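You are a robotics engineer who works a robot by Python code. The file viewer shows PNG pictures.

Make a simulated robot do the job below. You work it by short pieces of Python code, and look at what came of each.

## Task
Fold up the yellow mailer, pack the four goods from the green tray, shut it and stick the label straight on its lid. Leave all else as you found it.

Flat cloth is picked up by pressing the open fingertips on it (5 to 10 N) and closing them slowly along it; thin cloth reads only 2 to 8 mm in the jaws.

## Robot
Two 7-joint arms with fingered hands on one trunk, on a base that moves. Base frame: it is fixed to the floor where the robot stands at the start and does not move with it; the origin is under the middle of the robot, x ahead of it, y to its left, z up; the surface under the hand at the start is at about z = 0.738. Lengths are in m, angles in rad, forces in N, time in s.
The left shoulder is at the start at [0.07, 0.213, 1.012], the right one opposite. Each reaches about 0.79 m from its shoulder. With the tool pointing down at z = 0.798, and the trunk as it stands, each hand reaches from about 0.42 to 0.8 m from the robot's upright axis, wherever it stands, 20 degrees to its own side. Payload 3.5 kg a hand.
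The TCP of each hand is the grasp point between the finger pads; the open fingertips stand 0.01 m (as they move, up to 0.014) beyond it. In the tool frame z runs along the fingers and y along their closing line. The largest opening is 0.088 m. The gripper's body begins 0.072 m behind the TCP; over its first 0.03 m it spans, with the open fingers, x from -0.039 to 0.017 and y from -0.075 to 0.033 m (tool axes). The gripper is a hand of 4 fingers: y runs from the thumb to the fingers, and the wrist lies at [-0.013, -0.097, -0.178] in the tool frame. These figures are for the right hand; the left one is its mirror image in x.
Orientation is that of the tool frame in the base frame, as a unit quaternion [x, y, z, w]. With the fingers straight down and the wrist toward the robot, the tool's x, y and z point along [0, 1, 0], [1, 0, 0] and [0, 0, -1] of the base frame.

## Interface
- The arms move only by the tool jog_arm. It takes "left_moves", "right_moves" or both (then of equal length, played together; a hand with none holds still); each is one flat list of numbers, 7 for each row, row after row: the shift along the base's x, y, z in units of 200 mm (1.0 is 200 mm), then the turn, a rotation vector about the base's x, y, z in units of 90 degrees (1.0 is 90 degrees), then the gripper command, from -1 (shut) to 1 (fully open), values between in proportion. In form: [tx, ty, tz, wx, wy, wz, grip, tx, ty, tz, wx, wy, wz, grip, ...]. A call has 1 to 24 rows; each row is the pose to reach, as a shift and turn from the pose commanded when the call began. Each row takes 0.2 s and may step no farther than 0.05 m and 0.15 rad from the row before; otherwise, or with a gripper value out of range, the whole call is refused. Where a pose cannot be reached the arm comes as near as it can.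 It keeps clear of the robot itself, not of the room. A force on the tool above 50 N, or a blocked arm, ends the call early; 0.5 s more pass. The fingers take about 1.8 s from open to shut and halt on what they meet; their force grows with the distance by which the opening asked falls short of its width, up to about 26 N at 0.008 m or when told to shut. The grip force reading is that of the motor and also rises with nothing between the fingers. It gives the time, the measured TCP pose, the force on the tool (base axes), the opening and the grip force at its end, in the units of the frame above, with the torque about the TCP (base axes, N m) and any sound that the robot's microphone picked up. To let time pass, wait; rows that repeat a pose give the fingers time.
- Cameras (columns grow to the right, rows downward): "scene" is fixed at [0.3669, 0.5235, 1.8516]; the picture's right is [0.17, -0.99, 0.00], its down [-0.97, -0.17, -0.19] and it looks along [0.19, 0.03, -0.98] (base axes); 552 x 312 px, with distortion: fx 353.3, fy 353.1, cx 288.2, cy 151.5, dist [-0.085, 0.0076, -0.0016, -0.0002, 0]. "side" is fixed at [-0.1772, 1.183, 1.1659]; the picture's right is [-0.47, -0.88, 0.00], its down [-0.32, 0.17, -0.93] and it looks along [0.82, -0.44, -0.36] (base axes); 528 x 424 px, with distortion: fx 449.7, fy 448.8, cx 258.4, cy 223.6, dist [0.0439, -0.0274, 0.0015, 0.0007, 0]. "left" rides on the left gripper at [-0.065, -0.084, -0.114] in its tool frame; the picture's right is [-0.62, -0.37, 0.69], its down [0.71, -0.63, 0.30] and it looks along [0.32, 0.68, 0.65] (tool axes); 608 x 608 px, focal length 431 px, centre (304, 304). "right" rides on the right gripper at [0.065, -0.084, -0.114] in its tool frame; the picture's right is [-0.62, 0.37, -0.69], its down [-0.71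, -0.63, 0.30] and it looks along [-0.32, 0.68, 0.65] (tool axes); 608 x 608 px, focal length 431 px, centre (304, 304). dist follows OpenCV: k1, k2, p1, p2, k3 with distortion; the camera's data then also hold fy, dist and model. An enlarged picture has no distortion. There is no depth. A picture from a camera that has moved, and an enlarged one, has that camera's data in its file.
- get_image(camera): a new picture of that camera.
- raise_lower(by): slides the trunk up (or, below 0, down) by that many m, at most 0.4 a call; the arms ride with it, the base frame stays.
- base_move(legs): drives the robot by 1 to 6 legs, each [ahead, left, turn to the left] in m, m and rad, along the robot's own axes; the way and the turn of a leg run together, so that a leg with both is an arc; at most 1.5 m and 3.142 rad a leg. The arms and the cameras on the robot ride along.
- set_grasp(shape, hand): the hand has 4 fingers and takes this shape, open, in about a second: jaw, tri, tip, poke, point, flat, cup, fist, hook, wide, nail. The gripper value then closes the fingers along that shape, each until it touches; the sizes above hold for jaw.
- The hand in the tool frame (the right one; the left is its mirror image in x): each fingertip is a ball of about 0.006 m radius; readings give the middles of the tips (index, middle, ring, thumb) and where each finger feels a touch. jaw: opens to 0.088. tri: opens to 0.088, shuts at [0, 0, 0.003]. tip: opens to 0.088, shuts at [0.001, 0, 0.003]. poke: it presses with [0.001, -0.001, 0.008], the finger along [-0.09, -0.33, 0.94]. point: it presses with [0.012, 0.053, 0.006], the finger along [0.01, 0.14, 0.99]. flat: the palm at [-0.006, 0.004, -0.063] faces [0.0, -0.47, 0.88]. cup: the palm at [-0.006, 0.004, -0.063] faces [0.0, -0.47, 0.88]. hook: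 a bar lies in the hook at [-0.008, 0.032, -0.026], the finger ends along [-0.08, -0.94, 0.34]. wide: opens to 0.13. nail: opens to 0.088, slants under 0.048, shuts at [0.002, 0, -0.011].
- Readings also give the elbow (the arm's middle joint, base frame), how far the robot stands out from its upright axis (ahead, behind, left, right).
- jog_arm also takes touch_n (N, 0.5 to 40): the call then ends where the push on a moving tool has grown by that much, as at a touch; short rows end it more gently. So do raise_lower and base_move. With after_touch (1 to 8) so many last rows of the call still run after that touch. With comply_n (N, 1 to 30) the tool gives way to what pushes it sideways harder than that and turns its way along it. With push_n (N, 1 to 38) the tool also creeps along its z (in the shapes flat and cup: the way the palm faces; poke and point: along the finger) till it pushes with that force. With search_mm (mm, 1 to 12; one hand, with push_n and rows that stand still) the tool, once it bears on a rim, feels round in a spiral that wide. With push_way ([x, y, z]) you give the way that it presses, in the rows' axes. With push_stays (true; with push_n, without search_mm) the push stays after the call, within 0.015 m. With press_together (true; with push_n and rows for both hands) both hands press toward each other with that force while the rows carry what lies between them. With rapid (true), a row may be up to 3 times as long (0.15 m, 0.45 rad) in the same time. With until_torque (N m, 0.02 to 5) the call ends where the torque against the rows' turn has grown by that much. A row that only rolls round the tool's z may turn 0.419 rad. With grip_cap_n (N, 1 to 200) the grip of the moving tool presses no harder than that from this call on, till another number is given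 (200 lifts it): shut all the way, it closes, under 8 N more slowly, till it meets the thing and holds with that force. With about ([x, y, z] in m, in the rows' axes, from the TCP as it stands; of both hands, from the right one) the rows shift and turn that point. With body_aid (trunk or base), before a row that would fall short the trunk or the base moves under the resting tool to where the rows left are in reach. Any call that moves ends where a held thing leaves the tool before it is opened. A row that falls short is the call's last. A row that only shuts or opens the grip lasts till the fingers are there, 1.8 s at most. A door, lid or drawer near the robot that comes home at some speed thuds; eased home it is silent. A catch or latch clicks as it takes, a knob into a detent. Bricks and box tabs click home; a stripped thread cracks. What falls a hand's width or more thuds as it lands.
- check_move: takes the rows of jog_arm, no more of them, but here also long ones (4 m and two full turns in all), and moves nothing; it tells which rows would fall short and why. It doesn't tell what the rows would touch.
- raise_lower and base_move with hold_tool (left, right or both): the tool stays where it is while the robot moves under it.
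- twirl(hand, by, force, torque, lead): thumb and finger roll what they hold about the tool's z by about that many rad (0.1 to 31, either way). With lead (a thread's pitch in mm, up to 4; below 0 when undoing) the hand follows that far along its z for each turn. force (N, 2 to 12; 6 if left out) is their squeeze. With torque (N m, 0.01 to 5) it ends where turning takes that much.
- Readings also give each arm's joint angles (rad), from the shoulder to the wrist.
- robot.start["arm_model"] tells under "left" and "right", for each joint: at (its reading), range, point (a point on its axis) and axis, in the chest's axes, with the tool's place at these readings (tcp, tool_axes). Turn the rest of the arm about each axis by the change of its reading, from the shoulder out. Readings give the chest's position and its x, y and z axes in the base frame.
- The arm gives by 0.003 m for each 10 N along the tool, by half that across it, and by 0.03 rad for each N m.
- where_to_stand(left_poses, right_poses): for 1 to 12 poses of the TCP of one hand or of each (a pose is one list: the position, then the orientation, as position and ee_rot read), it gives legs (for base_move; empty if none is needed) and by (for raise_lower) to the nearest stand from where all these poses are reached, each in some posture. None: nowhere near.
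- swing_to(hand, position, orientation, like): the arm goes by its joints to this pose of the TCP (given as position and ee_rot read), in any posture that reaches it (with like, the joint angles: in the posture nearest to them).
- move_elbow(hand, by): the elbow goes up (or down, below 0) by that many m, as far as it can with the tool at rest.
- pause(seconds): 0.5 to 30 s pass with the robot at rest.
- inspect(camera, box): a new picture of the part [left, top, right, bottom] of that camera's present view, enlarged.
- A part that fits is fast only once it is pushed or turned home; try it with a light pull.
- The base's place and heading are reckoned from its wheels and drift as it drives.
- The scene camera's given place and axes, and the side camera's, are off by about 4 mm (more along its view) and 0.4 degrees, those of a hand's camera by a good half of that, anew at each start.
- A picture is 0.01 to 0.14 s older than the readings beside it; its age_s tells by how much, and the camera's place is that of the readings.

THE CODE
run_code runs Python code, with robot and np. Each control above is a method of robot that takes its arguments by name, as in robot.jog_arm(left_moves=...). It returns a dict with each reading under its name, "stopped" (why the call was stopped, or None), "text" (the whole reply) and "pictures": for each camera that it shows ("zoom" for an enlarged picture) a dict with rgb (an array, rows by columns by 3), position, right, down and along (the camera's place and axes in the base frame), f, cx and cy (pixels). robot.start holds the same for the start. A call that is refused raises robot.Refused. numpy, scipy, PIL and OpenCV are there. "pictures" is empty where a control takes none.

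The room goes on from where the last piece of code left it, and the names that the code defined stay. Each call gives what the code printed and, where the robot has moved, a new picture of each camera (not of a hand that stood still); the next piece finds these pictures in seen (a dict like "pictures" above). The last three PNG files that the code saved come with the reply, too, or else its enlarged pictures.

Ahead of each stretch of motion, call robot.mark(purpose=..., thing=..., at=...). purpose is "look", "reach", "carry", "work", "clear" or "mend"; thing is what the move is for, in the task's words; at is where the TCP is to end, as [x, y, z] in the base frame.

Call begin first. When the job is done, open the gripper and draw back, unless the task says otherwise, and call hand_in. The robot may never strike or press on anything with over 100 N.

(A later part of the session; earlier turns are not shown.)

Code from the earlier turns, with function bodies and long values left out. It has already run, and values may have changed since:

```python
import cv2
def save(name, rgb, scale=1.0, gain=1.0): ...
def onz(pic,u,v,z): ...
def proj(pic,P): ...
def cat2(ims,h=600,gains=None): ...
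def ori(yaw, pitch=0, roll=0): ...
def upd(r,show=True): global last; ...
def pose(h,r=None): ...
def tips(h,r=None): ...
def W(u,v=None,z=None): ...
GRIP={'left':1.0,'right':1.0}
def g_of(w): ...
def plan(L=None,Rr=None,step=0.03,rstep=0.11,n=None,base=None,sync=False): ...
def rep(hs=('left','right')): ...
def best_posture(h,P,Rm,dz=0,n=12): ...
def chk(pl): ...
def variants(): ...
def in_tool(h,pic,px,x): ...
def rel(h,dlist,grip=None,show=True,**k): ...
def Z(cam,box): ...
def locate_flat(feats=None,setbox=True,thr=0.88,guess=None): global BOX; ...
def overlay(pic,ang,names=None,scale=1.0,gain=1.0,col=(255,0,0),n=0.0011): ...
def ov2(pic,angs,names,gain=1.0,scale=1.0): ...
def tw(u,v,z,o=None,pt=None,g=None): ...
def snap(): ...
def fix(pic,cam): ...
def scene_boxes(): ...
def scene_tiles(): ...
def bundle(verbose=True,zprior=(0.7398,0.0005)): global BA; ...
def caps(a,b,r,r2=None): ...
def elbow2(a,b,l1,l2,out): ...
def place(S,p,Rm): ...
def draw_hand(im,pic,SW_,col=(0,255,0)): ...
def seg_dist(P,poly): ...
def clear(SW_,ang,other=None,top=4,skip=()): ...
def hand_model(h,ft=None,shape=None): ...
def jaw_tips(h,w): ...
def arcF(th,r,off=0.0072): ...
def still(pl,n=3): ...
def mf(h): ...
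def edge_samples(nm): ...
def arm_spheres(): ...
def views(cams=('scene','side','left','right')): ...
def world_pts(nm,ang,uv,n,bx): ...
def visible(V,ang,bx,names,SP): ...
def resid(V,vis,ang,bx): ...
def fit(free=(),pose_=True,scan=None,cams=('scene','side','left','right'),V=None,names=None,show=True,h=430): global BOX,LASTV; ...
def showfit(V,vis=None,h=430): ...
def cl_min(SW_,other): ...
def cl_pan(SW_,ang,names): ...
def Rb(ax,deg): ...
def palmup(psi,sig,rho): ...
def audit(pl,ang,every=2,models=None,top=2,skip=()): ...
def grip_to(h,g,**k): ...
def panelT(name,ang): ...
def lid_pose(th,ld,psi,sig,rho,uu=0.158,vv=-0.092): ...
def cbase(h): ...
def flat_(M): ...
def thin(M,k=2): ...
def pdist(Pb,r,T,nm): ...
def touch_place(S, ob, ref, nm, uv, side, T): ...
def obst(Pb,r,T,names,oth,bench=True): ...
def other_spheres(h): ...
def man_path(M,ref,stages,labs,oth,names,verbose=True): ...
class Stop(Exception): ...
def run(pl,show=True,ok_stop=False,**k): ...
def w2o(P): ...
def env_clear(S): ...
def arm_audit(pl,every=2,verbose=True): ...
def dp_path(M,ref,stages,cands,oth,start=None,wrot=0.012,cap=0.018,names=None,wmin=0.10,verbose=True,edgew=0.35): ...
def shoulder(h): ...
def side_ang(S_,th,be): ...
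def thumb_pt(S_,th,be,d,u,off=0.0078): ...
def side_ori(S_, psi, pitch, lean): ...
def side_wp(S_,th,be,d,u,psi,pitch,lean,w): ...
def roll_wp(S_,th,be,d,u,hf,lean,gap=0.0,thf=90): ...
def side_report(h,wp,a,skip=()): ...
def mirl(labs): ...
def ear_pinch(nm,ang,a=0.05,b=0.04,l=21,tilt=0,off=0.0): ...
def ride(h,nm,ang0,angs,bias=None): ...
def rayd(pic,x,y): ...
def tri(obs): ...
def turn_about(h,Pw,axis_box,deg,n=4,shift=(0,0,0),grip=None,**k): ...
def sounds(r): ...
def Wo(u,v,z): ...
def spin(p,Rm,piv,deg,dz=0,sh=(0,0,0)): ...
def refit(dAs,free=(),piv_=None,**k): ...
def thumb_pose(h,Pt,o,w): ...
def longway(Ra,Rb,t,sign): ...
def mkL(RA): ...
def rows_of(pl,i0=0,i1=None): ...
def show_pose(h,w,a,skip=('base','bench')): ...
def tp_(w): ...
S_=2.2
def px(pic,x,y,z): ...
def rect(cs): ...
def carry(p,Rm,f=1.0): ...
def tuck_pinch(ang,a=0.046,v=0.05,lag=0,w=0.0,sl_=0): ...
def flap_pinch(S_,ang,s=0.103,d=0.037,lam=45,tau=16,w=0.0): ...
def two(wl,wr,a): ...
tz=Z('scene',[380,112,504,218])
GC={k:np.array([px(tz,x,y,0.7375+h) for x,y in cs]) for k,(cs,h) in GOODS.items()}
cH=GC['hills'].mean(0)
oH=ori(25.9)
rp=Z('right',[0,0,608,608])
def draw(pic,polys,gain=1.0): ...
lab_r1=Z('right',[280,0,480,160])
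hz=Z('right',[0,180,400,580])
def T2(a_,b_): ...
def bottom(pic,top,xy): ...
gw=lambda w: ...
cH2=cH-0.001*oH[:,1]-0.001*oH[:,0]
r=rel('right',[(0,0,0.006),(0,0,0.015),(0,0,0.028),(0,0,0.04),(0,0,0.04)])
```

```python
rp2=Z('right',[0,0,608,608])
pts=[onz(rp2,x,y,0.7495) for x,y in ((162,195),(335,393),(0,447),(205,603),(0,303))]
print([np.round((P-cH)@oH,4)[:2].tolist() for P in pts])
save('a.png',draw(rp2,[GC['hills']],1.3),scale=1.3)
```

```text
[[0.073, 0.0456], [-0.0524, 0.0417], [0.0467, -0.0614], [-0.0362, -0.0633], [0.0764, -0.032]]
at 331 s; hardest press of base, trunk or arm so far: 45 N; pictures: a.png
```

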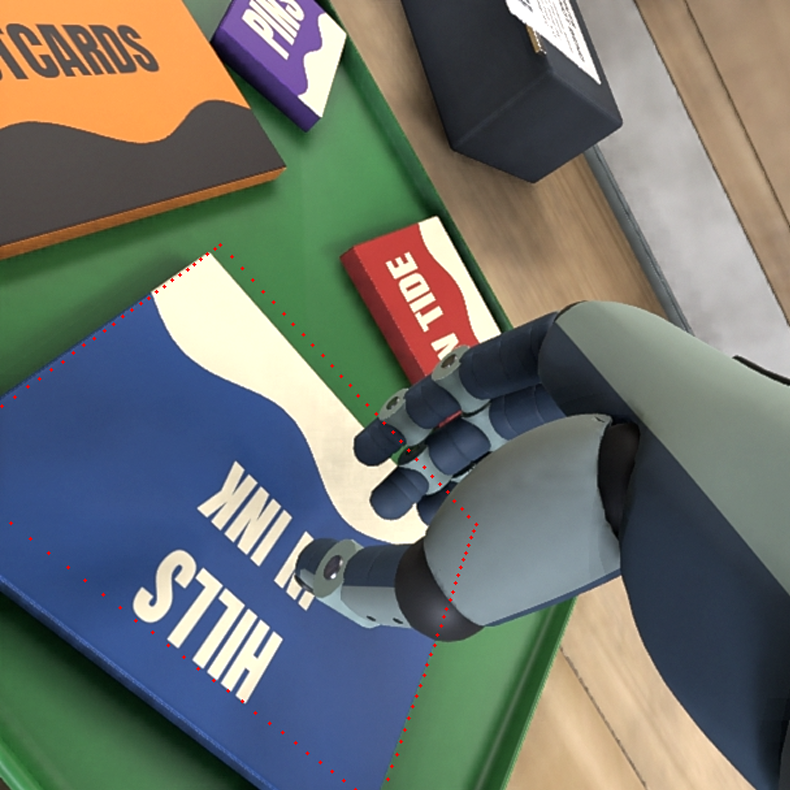

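```python
cH3=cH-0.0096*oH[:,1]+0.0*oH[:,0]; oH3=ori(24.3,0.8)
robot.mark(purpose="mend",thing="goods: HILLS IN INK, grip anew",at=np.r_[cH3[:2],0.745].round(3).tolist())
r=robot.jog_arm(right_moves=[0,0,0,0,0,0,gw(0.115)],grip_cap_n=20); upd(r,False); GRIP['right']=gw(0.115); rep(['right']); print(last['right_fingertips'])
r=run(plan(Rr=[(np.r_[cH3[:2],0.7375+0.03],oH3),(np.r_[cH3[:2],0.7375+0.018],oH3)],step=0.01)); print(last['right_fingertips'],(tips('right')[:,2]-0.7375).round(4))
r=rel('right',[(0,0,-0.005),(0,0,-0.009),(0,0,-0.013),(0,0,-0.017)],touch_n=3); print(last['right_fingertips'],(tips('right')[:,2]-0.7375).round(4))
```

```text
t 332.8 stopped: None ["right joints allow a turn about the tool's z of: [2.443, -1.222]", 'hardest press of base, trunk or arm so far: 45 N', 'stops so far: 1']
  left tcp [0.0975 0.1679 0.2209] F [ 0.4  0.1 -0.8]
  right tcp [-0.0801 -0.5195  0.0459] idx [-0.019  -0.5061  0.0521] thb [-0.1418 -0.5281  0.0514] F [-0.2  0.7 -0.2] w 0.1144 g 0.0 q [ 2.48  1.03 -0.32  1.49 -0.14 -0.29 -1.13] {}
[[0.0051, 0.0623, -0.0062], [-0.01, 0.0628, -0.0044], [-0.0235, 0.0631, -0.0065], [-0.0001, -0.0623, -0.0055]]
t 334.1 stopped: None ["right joints allow a turn about the tool's z of: [2.443, -1.396]", 'hardest press of base, trunk or arm so far: 45 N', 'stops so far: 1']
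  left tcp [0.0975 0.168  0.2209] F [-0.4  0.1  1.1]
  right tcp [-0.0898 -0.5123  0.0185] idx [-0.0282 -0.4998  0.026 ] thb [-0.1527 -0.5205  0.0241] F [-0.4  0.3 -0.2] w 0.1149 g 0.1 q [ 2.43  1.07 -0.31  1.53 -0.18 -0.18 -1.15] {}
[[0.0057, 0.0627, -0.0061], [-0.01, 0.0628, -0.0044], [-0.0222, 0.0636, -0.0075], [-0.0015, -0.0633, -0.007]] [0.026  0.0243 0.0275 0.0241]
t 335.6 stopped: stopped in row 4 (right hand): the force on the tool changed by as much as was asked; the commanded pose now lies on the row's line, as far along as the tool got ["right joints allow a turn about the tool's z of: [2.443, -1.396]", 'hardest press of base, trunk or arm so far: 45 N', 'stops so far: 1', "stopped in row 4 (right hand): the force on the tool changed by as much as was asked; the commanded pose now lies on the row's line, as far along as the tool got"]
  left tcp [0.0975 0.1678 0.2206] F [ 0.3  0.1 -0.2]
  right tcp [-0.0897 -0.5122  0.0041] idx [-0.0281 -0.4996  0.0114] thb [-0.1533 -0.5195  0.0097] F [ 0.5 -1.5  1.5] w 0.1153 g 0.0 q [ 2.35  1.09 -0.26  1.5  -0.19 -0.18 -1.16] {'right_touch': [None, None, None, [-0.0001, -0.0644, -0.0011]]}
[[0.0057, 0.0627, -0.0061], [-0.0096, 0.0631, -0.0053], [-0.0222, 0.0636, -0.0075], [-0.0003, -0.0639, -0.0068]] [0.0114 0.0107 0.0129 0.0097]
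at 336 s; hardest press of base, trunk or arm so far: 45 N; pictures: scene, right, side
```

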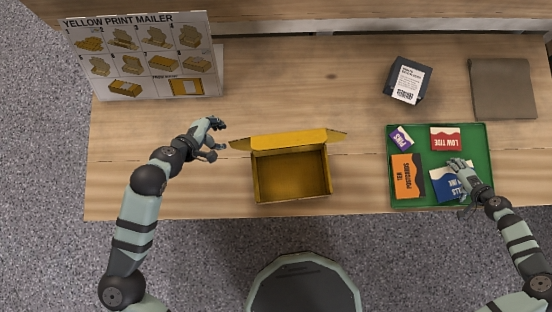

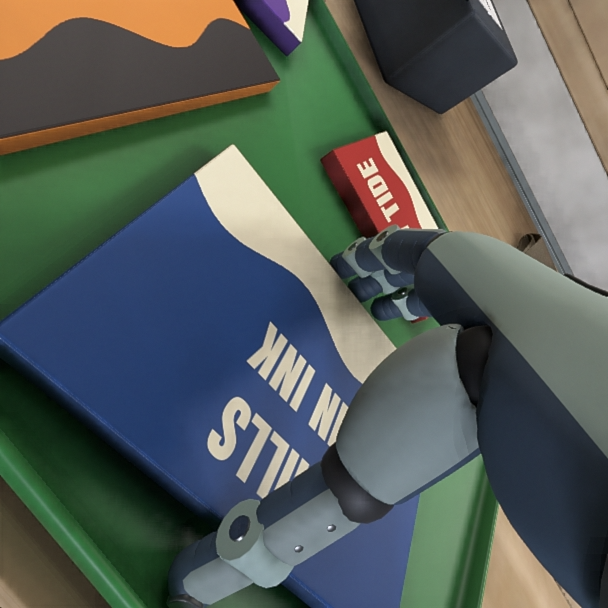

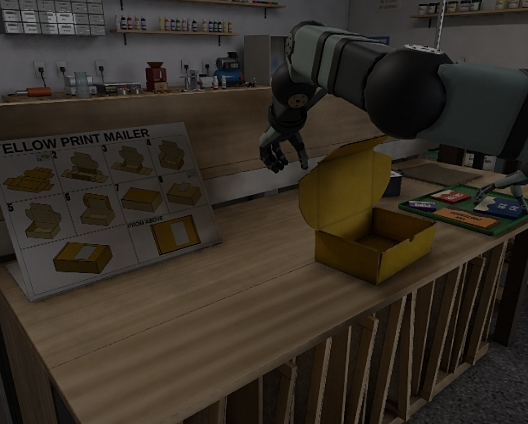

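```python
robot.mark(purpose="reach",thing="goods: HILLS IN INK",at=pose('right')[0].round(3).tolist())
r=rel('right',[(0,0,0.0008),(0,0,0.0015)]+[(0,0,0.0015)]*5,grip=gw(0.092),grip_cap_n=20); print(last['right_fingertips'],(tips('right')[:,2]-0.7375).round(4))
```

```text
t 337.7 stopped: None ["right joints allow a turn about the tool's z of: [2.443, -1.396]", 'hardest press of base, trunk or arm so far: 45 N', 'stops so far: 1']
  left tcp [0.0972 0.169  0.2224] F [ 0.1  0.1 -0.5]
  right tcp [-0.0865 -0.5114  0.0097] idx [-0.0319 -0.5     0.0117] thb [-0.1453 -0.518   0.0106] F [ 0.5 -0.9  9.8] w 0.0955 g 12.5 q [ 2.37  1.1  -0.27  1.5  -0.2  -0.17 -1.17] {'right_touch': [[0.0059, 0.0509, -0.0018], [-0.0077, 0.0542, 0.0052], [-0.024, 0.0519, -0.0019], [0.0005, -0.0543, -0.0064]]}
[[0.0053, 0.0555, 0.0003], [-0.0103, 0.0553, 0.0021], [-0.023, 0.0544, -0.0032], [-0.0001, -0.0591, -0.0034]] [0.0117 0.01   0.0153 0.0106]
at 338 s; hardest press of base, trunk or arm so far: 45 N; pictures: scene, right, side
```

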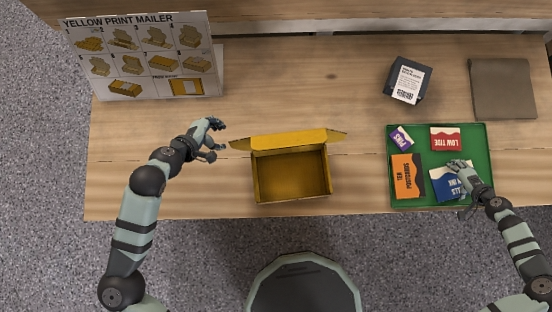

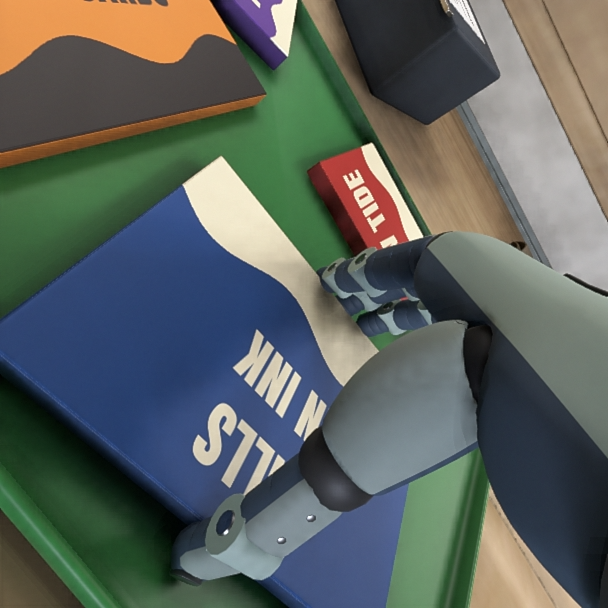

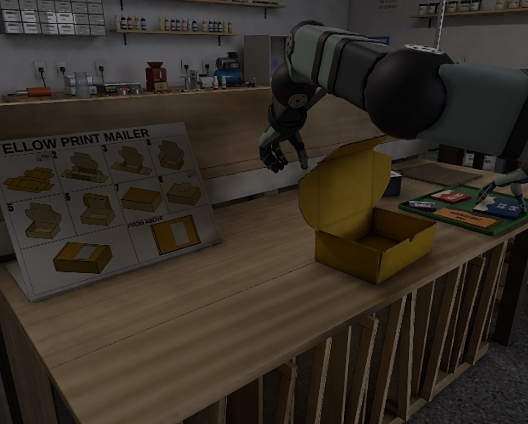

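```python
robot.mark(purpose="carry",thing="goods: HILLS IN INK, into the mailer",at=W(0.002,0,0.008).round(3).tolist())
r=rel('right',[(0,0,0.002),(0,0,0.003),(0,0,0.004),(0,0,0.008),(0,0,0.014),(0,0,0.023),(0,0,0.035),(0,0,0.035),(0,0,0.035)],grip=gw(0.084),grip_cap_n=20); print(r['stopped'],mf('right'),last['right_fingertips'])
save('a.png',cat2([Z('side',[440,170,528,240])['rgb'],Z('scene',[420,130,510,215])['rgb']],500,gains=[3,1]))
```

```text
t 339.8 stopped: stopped in row 8 (right hand): the held thing left the tool; the commanded pose is now the measured one ["right joints allow a turn about the tool's z of: [2.443, -1.571]", 'hardest press of base, trunk or arm so far: 45 N', 'stops so far: 1', 'stopped in row 8 (right hand): the held thing left the tool; the commanded pose is now the measured one']
  left tcp [0.0977 0.1681 0.2224] F [-0.2  0.2  0.4]
  right tcp [-0.0879 -0.5141  0.0347] idx [-0.0461 -0.504   0.0308] thb [-0.1348 -0.52    0.0315] F [ 1.1 -0.7 -0.6] w 0.0797 g 0.0 q [ 2.49  1.04 -0.36  1.55 -0.17 -0.2  -1.13] {}
stopped in row 8 (right hand): the held thing left the tool; the commanded pose is now the measured one None [[0.0055, 0.0426, 0.0047], [-0.009, 0.0467, 0.0025], [-0.023, 0.0475, -0.0007], [-0.0007, -0.0473, 0.0023]]
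at 340 s; hardest press of base, trunk or arm so far: 45 N; pictures: scene, right, side, a.png
```

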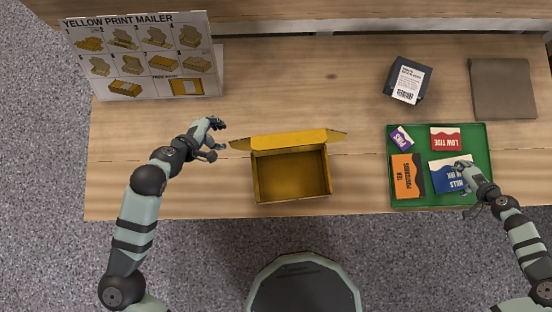

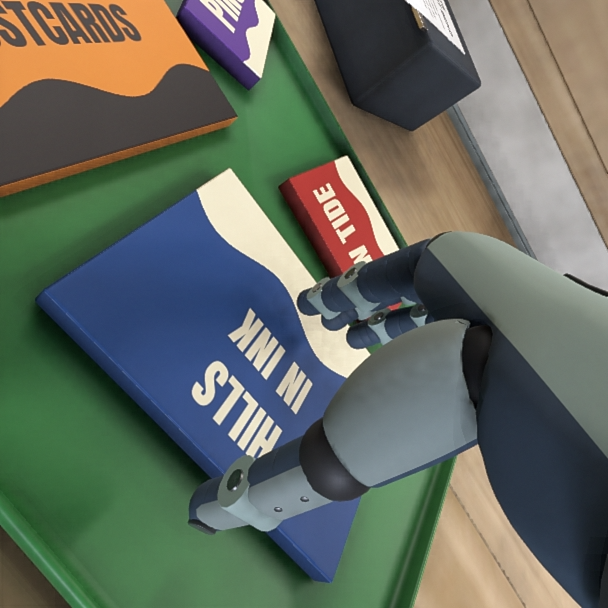

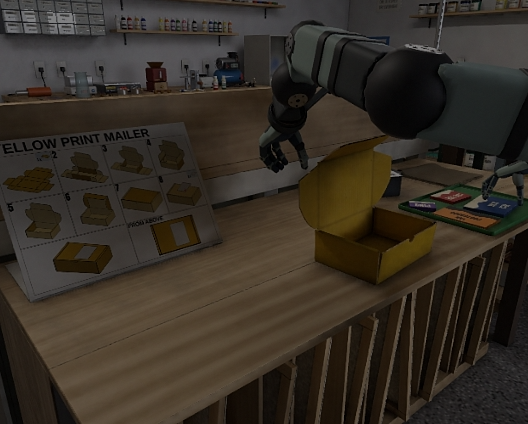

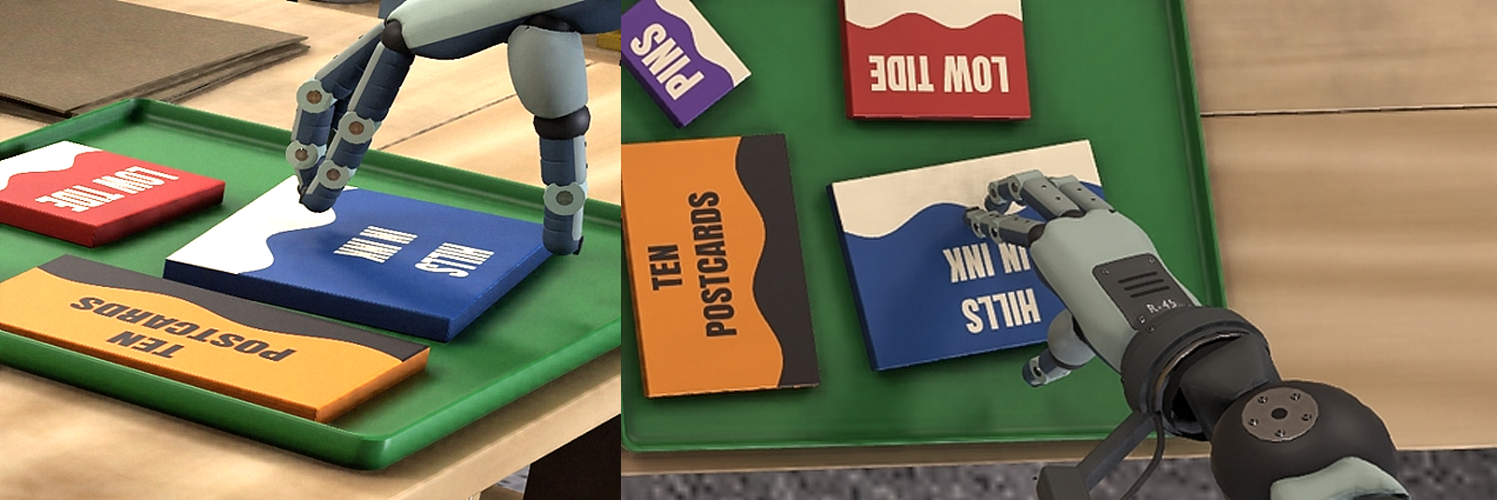

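```python
rp3=Z('right',[0,0,608,608]); ZT=0.7375+0.0135
pts=np.array([onz(rp3,x,y,ZT) for x,y in ((231,169),(37,298),(328,582),(370,352))]); print(pts.round(4))
e1=pts[2]-pts[1]; e2=pts[0]-pts[1]; print(np.linalg.norm(e1),np.linalg.norm(e2),np.degrees(np.arctan2(e1[1],e1[0]))+90,np.degrees(np.arctan2(e2[1],e2[0])), np.degrees(np.arctan2(*(pts[3]-pts[0])[1::-1]))+90)
cH4=(pts[0]+pts[2])/2; print(cH4)
lt=np.array([onz(rp3,x,y,ZT) for x,y in ((288,181),(347,156))]); print(lt.round(4),GC['low'].round(4))
GC['hills']=np.array([pts[0],pts[0]+e1,pts[2],pts[1]])
tz=Z('scene',[380,112,504,218]); save('a.png',draw(tz,[GC['hills'],GC['low']]),scale=2)
```

```text
[[ 0.619   0.1137  0.751 ]
 [ 0.5183  0.0763  0.751 ]
 [ 0.5705 -0.0583  0.751 ]
 [ 0.6608  0.0033  0.751 ]]
0.14438978769336422 0.10742280587662129 21.189830701992406 20.37877226957985 20.720526455022807
[0.5948 0.0277 0.751 ]
[[0.6572 0.1054 0.751 ]
 [0.7317 0.1195 0.751 ]] [[0.7346 0.1212 0.7535]
 [0.7528 0.0226 0.7535]
 [0.6781 0.0097 0.7535]
 [0.6593 0.1084 0.7535]]
at 340 s; hardest press of base, trunk or arm so far: 45 N; pictures: a.png
```

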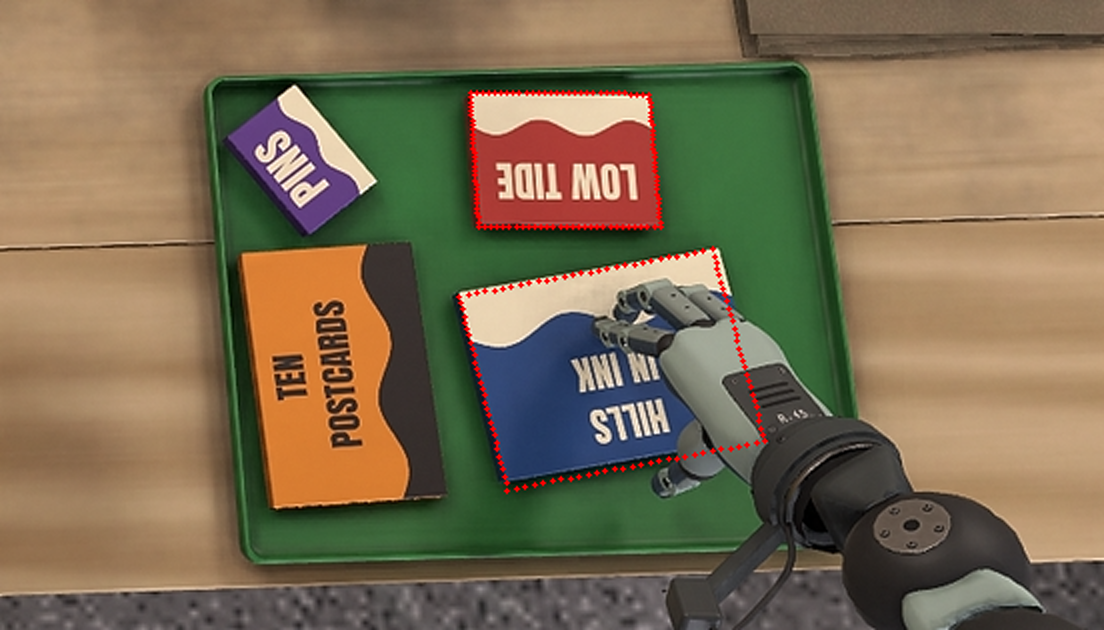

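```python
r=robot.get_image(camera='right'); pR=r['pictures']['right']
s1=Z('scene',[250,60,460,220])
sd=Z('side',[200,120,460,300])
r=robot.get_image(camera='scene'); pS=r['pictures']['scene']
save('a.png',cat2([pR,s1],h=600))
save('b.png',cat2([pS,sd],h=520))
rep()
print(pose('right'))
print(np.array(last['right_fingertips']))
print(GC)
```

```text
t 339.8 stopped: stopped in row 8 (right hand): the held thing left the tool; the commanded pose is now the measured one ["right joints allow a turn about the tool's z of: [2.443, -1.571]", 'hardest press of base, trunk or arm so far: 45 N', 'stops so far: 1', 'stopped in row 8 (right hand): the held thing left the tool; the commanded pose is now the measured one']
  left tcp [0.0977 0.1681 0.2224] idx [0.1235 0.1615 0.2195] thb [0.0718 0.1675 0.2227] F [-0.2  0.2  0.4] w 0.0398 g 0.1 q [ 1.77  0.63  1.6   1.16  1.03 -0.15 -0.77] {}
  right tcp [-0.0879 -0.5141  0.0347] idx [-0.0461 -0.504   0.0308] thb [-0.1348 -0.52    0.0315] F [ 1.1 -0.7 -0.6] w 0.0797 g 0.0 q [ 2.49  1.04 -0.36  1.55 -0.17 -0.2  -1.13] {}
(array([0.5748, 0.0199, 0.7722]), array([[-0.4131,  0.9105,  0.0177],
       [ 0.9107,  0.413 ,  0.0053],
       [-0.0025,  0.0183, -0.9998]]))
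[[ 0.0055  0.0426  0.0047]
 [-0.009   0.0467  0.0025]
 [-0.023   0.0475 -0.0007]
 [-0.0007 -0.0473  0.0023]]
{'hills': array([[ 0.619 ,  0.1137,  0.751 ],
       [ 0.6712, -0.0209,  0.751 ],
       [ 0.5705, -0.0583,  0.751 ],
       [ 0.5183,  0.0763,  0.751 ]]), 'post': array([[0.621 , 0.2348, 0.7495],
       [0.6448, 0.1426, 0.7495],
       [0.5088, 0.1078, 0.7495],
       [0.4849, 0.1997, 0.7495]]), 'low': array([[0.7346, 0.1212, 0.7535],
       [0.7528, 0.0226, 0.7535],
       [0.6781, 0.0097, 0.7535],
       [0.6593, 0.1084, 0.7535]]), 'pins': array([[0.721 , 0.2183, 0.7535],
       [0.6739, 0.1667, 0.7535],
       [0.6384, 0.1993, 0.7535],
       [0.6848, 0.2515, 0.7535]])}
at 340 s; hardest press of base, trunk or arm so far: 45 N; pictures: a.png, b.png
```

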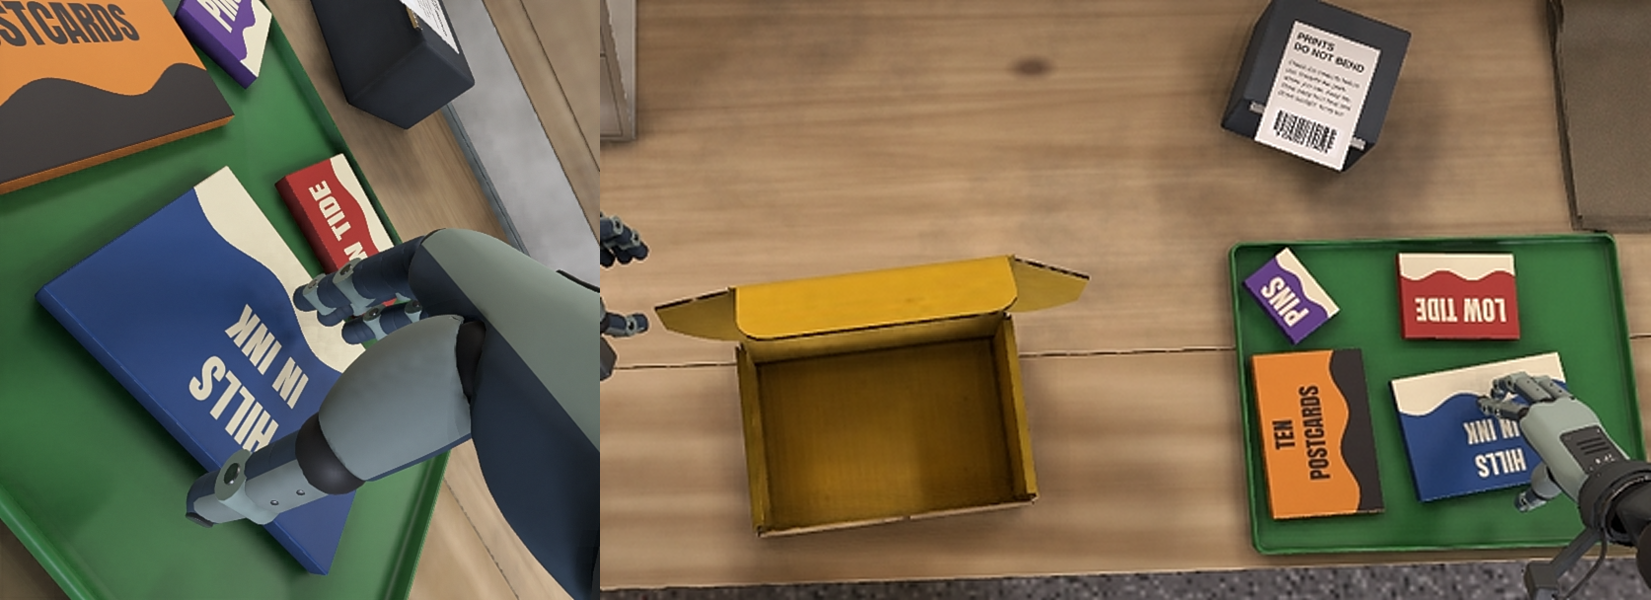

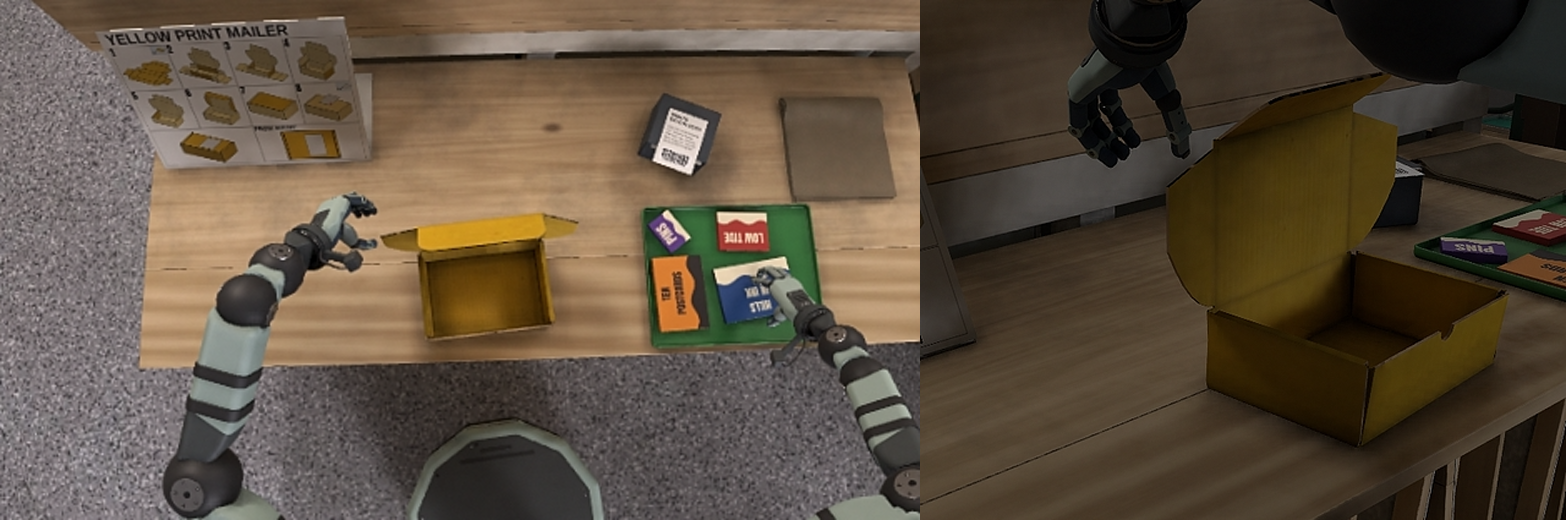

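```python
z1=Z('right',[10,240,130,360]); z2=Z('right',[170,130,290,250]); z3=Z('right',[260,488,380,608]); z4=Z('scene',[395,145,485,210])
print([z['rgb'].shape for z in (z1,z2,z3,z4)])
save('a.png',cat2([z1,z2,z3],h=600,gains=[1.6,1.2,1.4]))
save('b.png',z4['rgb'],gain=1.2)
```

```text
[(608, 608, 3), (608, 608, 3), (608, 608, 3), (315, 552, 3)]
at 340 s; hardest press of base, trunk or arm so far: 45 N; pictures: a.png, b.png
```

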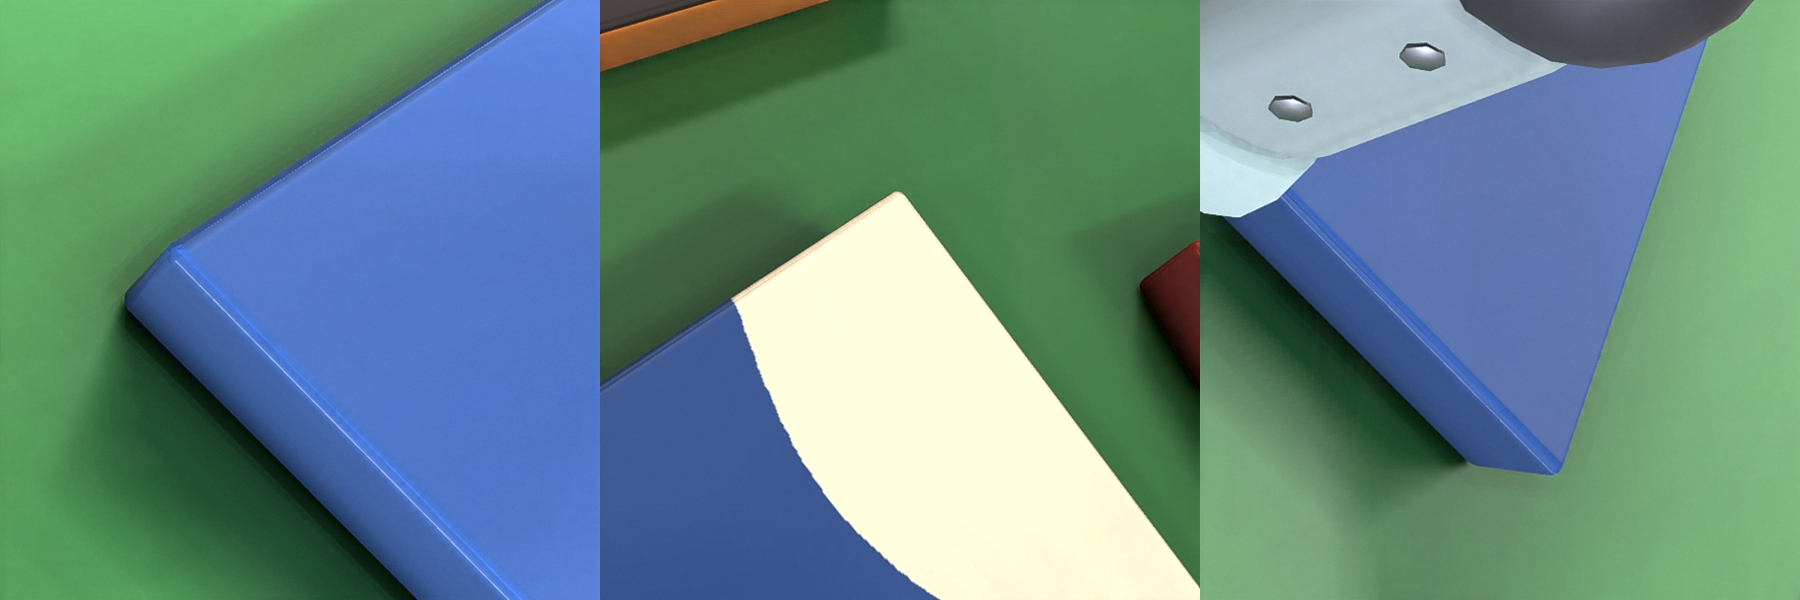

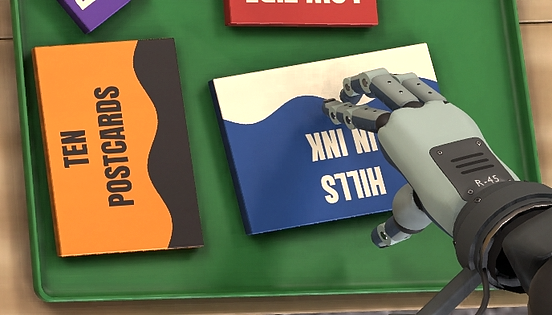

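```python
k=608/600
zt=0.751
FLc=onz(z1,172*k,247*k,zt); BLc=onz(z2,298*k,189*k,zt); FRc=onz(z3,359*k,476*k,zt)
print(FLc,BLc,FRc, np.linalg.norm(BLc-FLc), np.linalg.norm(FRc-FLc))
print('bottom', onz(z1,124*k,300*k,0.7412), onz(z3,266*k,463*k,0.7412))
sFL=onz(z4,249,234,zt); sBL=onz(z4,213,78,zt); sBR=onz(z4,427,42,zt)
print(sFL,sBL,sBR)
d=FRc-FLc; print('long',np.degrees(np.arctan2(d[1],d[0]))); d=BLc-FLc; print('short',np.degrees(np.arctan2(d[1],d[0])))
print('centre',(BLc+FRc)/2,(sFL+sBR)/2)
# LOW TIDE near edge
print(onz(z4,228,24,0.751),onz(z4,378,24,0.751))
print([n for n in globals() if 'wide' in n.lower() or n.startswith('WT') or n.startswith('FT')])
print(robot.start.keys())
print(last['text'])
```

```text
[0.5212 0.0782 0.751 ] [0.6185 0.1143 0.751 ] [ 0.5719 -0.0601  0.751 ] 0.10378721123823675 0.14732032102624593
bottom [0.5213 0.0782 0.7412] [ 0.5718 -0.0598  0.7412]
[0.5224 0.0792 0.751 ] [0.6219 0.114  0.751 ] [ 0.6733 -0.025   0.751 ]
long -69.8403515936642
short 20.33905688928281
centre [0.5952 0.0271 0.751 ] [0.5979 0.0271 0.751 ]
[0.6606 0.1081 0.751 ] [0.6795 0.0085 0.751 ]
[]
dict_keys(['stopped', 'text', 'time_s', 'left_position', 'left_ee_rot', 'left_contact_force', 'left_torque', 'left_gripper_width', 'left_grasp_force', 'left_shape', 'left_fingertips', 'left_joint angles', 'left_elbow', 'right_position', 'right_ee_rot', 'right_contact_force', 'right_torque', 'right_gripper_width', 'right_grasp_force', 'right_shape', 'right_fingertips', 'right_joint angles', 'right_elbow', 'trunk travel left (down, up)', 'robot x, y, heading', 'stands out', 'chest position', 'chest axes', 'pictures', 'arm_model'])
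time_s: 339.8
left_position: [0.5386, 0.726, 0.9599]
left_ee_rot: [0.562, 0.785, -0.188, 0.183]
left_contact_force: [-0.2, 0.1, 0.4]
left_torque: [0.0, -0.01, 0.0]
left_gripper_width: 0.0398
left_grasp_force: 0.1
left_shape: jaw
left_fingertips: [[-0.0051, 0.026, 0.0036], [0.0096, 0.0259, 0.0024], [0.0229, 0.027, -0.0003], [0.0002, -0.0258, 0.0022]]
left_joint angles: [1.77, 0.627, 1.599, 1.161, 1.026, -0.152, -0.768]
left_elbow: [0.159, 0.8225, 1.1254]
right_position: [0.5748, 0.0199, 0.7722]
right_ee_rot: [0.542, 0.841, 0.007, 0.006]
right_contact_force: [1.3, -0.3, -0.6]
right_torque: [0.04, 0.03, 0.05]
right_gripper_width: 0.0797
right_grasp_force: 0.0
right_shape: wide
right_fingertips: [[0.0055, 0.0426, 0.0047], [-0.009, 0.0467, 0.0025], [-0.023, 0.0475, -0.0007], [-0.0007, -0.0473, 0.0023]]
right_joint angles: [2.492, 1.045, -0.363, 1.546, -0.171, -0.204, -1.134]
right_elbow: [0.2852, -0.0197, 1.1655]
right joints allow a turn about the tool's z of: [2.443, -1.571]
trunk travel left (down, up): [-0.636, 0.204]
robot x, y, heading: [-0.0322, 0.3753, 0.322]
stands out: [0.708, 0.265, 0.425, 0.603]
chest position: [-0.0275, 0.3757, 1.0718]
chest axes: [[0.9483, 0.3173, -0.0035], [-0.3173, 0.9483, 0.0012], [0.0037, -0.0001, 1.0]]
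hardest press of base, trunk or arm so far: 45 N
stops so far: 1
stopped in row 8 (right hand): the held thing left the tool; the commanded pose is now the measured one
at 340 s; hardest press of base, trunk or arm so far: 45 N; pictures: none, as the robot has not moved
```

```python
for w in (0.13,0.115,0.104,0.095):
    r=robot.check_move(right_moves=[0,0,0,0,0,0,gw(w)]); print(w,r['text'])
```

```text
0.13 every row is in reach
right fingertips at the last pose, as now bent (base frame): [[0.611, 0.042, 0.769], [0.62, 0.031, 0.771], [0.627, 0.019, 0.774], [0.531, 0.001, 0.769]]
0.115 every row is in reach
right fingertips at the last pose, as now bent (base frame): [[0.611, 0.042, 0.769], [0.62, 0.031, 0.771], [0.627, 0.019, 0.774], [0.531, 0.001, 0.769]]
0.104 every row is in reach
right fingertips at the last pose, as now bent (base frame): [[0.611, 0.042, 0.769], [0.62, 0.031, 0.771], [0.627, 0.019, 0.774], [0.531, 0.001, 0.769]]
0.095 every row is in reach
right fingertips at the last pose, as now bent (base frame): [[0.611, 0.042, 0.769], [0.62, 0.031, 0.771], [0.627, 0.019, 0.774], [0.531, 0.001, 0.769]]
at 340 s; hardest press of base, trunk or arm so far: 45 N; pictures: scene, side
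```

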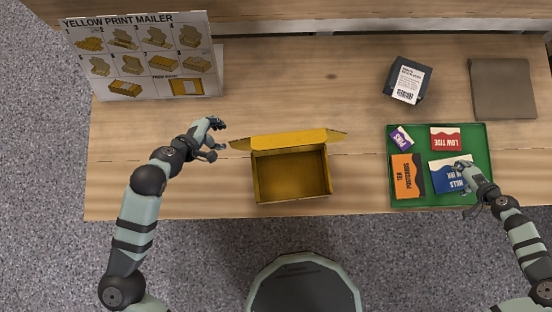

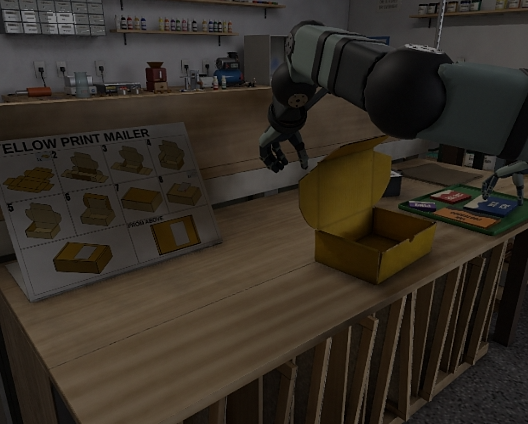

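```python
ZB=0.7375
cH=np.array([0.5958,0.0271]); yawH=20.3
Rg=ori(yawH,0.5,0)
print(Rg.round(3))
for rl in (-3,3):
    print(rl,(np.array([[0.005,0.063,-0.006],[-0.023,0.063,-0.009]])@ori(yawH,0.5,rl).T)[:,2])
pg=np.r_[cH,ZB+0.019]+Rg[:,0]*0.001
robot.mark(purpose='reach',thing='HILLS IN INK booklet',at=[float(pg[0]),float(pg[1]),ZB+0.005])
p0,_=pose('right')
pl=plan(Rr=[(np.r_[(p0[:2]+pg[:2])/2,p0[2]],ori(22,0.6,0),gw(0.114)),(pg,Rg,gw(0.114))],n=5)
r=run(pl); print(np.array(last['right_fingertips'])); print(tips('right')-[0,0,ZB])
```

```text
[[-0.347  0.938  0.008]
 [ 0.938  0.347  0.003]
 [ 0.     0.009 -1.   ]]
-3 [0.0063 0.0107]
3 [0.0068 0.0083]
t 341.2 stopped: None ["right joints allow a turn about the tool's z of: [2.269, -1.222]", 'hardest press of base, trunk or arm so far: 45 N', 'stops so far: 1']
  left tcp [0.0976 0.1683 0.2225] F [0.5 0.  0. ]
  right tcp [-0.0655 -0.5123  0.0197] idx [-0.0016 -0.5043  0.0275] thb [-0.1287 -0.5161  0.0251] F [-0.7  0.3  0.3] w 0.1141 g 0.0 q [ 2.32  1.03 -0.2   1.47 -0.13 -0.16 -1.04] {}
[[ 0.0056  0.0643 -0.007 ]
 [-0.009   0.063  -0.0055]
 [-0.0235  0.0633 -0.0078]
 [-0.0013 -0.0632 -0.0061]]
[[0.6538 0.0562 0.0275]
 [0.6576 0.0421 0.0259]
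 [0.6629 0.0286 0.0282]
 [0.5366 0.0054 0.0251]]
at 341 s; hardest press of base, trunk or arm so far: 45 N; pictures: scene, right, side
```

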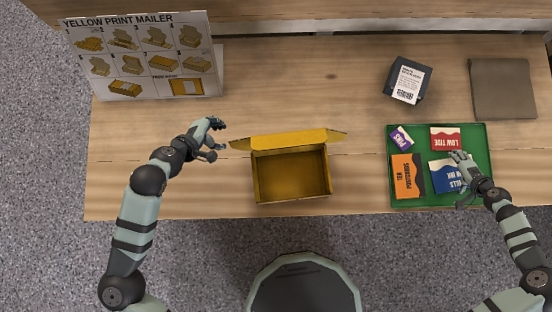

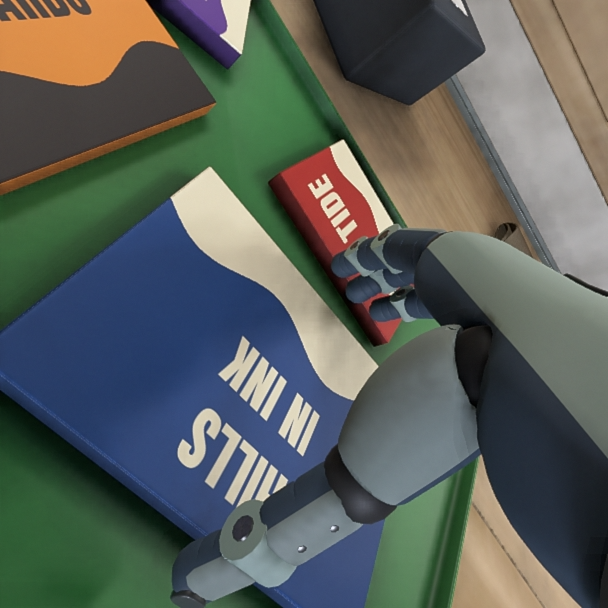

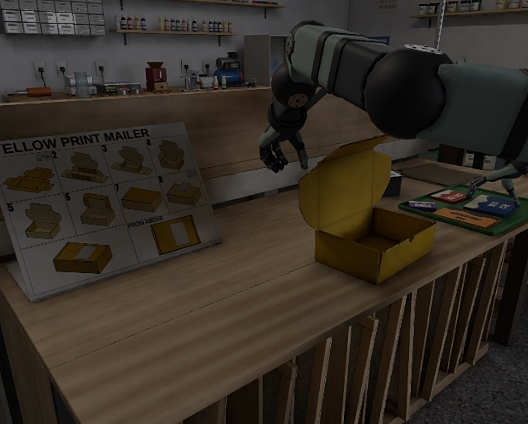

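```python
za=Z('right',[310,200,450,340]); zb=Z('right',[150,468,290,608]); zc=Z('side',[455,165,528,225])
T=tips('right')
def mark_pts(pic,P,gain=1.3):
    im=np.clip(pic['rgb']*gain,0,255).astype(np.uint8).copy()
    for p in P:
        x,y=proj(pic,p)[0]; rr=0.006*pic['f']/((p-pic['position'])@pic['along'])
        cv2.circle(im,(int(x),int(y)),int(rr),(255,0,0),1)
    return im
save('a.png',cat2([mark_pts(za,T),mark_pts(zb,T),mark_pts(zc,T,2.6)],h=600))
```

```text
at 341 s; hardest press of base, trunk or arm so far: 45 N; pictures: a.png
```

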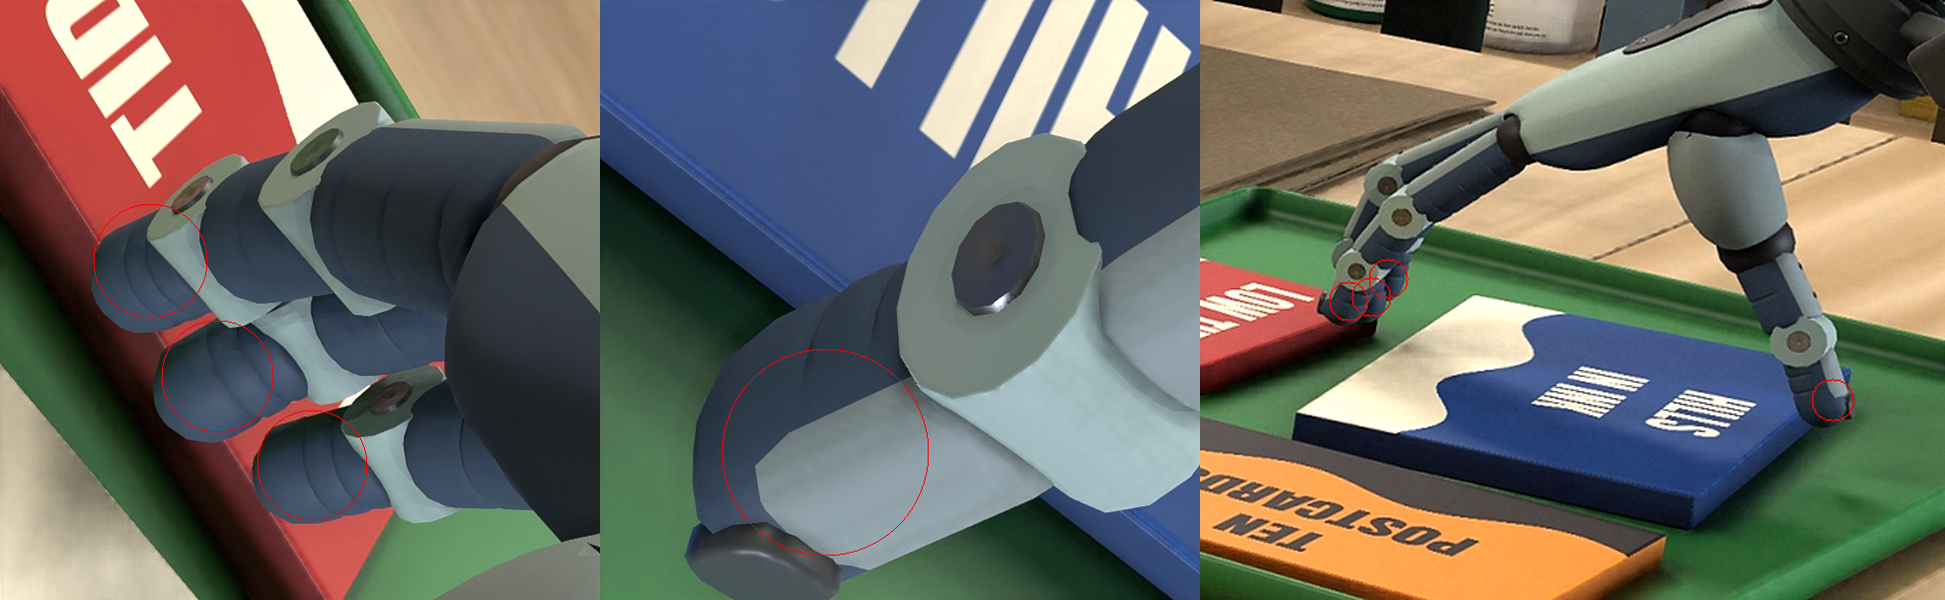

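```python
Rg=ori(yawH,-0.2,0)
pg=np.r_[cH,ZB+0.0025]+Rg[:,0]*0.001
robot.mark(purpose='reach',thing='HILLS IN INK booklet',at=[float(x) for x in pg])
pl=plan(Rr=[(pg,Rg,gw(0.114))],n=5)
r=run(pl,ok_stop=True,touch_n=2.5); print(tips('right')-[0,0,ZB])
T=tips('right')-[0,0,ZB]
if T[:,2].min()<0.0125:
    r=robot.jog_arm(right_moves=[0,0,0,0,0,0,-1]*6,grip_cap_n=8,push_n=2); upd(r,False); GRIP['right']=-1; rep(['right'])
    print(np.array(last['right_fingertips'])); print(tips('right')-[0,0,ZB]); print([l for l in last['text'].split('\n') if 'touch' in l or 'feel' in l])
    za=Z('right',[290,200,430,340]); zb=Z('right',[150,468,290,608]); zc=Z('side',[455,170,528,230])
    save('a.png',cat2([za,zb,zc],h=600,gains=[1.3,1.3,2.6]))
```

```text
t 343.0 stopped: stopped in row 5 (right hand): the force on the tool changed by as much as was asked; the commanded pose now lies on the row's line, as far along as the tool got ["right joints allow a turn about the tool's z of: [2.269, -1.222]", 'hardest press of base, trunk or arm so far: 45 N', 'stops so far: 1', "stopped in row 5 (right hand): the force on the tool changed by as much as was asked; the commanded pose now lies on the row's line, as far along as the tool got"]
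  left tcp [0.0974 0.1685 0.2223] F [-0.1 -0.5 -0.4]
  right tcp [-0.0652 -0.512   0.005 ] idx [-0.0033 -0.5051  0.011 ] thb [-0.128  -0.5155  0.0119] F [-0.  -0.1  0.6] w 0.114 g 0.1 q [ 2.25  1.03 -0.16  1.44 -0.15 -0.15 -1.04] {'right_touch': [None, [-0.0052, 0.0676, 0.0007], None, None]}
[[0.6523 0.0549 0.011 ]
 [0.6579 0.0423 0.0107]
 [0.6632 0.0288 0.0131]
 [0.5371 0.0061 0.0119]]
t 344.6 stopped: None ["right joints allow a turn about the tool's z of: [2.269, -1.222]", 'hardest press of base, trunk or arm so far: 45 N', 'stops so far: 1']
  left tcp [0.0969 0.1699 0.2214] F [-0.8  0.1  0. ]
  right tcp [-0.0652 -0.5122  0.0113] idx [-0.0056 -0.5052  0.0168] thb [-0.128  -0.5143  0.0165] F [1.9 0.3 4.6] w 0.1071 g 0.1 q [ 2.27  1.03 -0.18  1.46 -0.15 -0.14 -1.04] {'right_touch': [None, [-0.0074, 0.0573, 0.0068], None, None]}
[[ 0.0049  0.0599 -0.0046]
 [-0.0092  0.0546  0.0024]
 [-0.0232  0.0547 -0.0018]
 [ 0.0001 -0.0628 -0.0062]]
[[0.6502 0.0541 0.0168]
 [0.6503 0.039  0.0098]
 [0.6551 0.0259 0.0141]
 [0.5367 0.0072 0.0165]]
['right_touch: [-, [-0.0074, 0.0573, 0.0068], -, -]']
at 345 s; hardest press of base, trunk or arm so far: 45 N; pictures: scene, right, side, a.png
```

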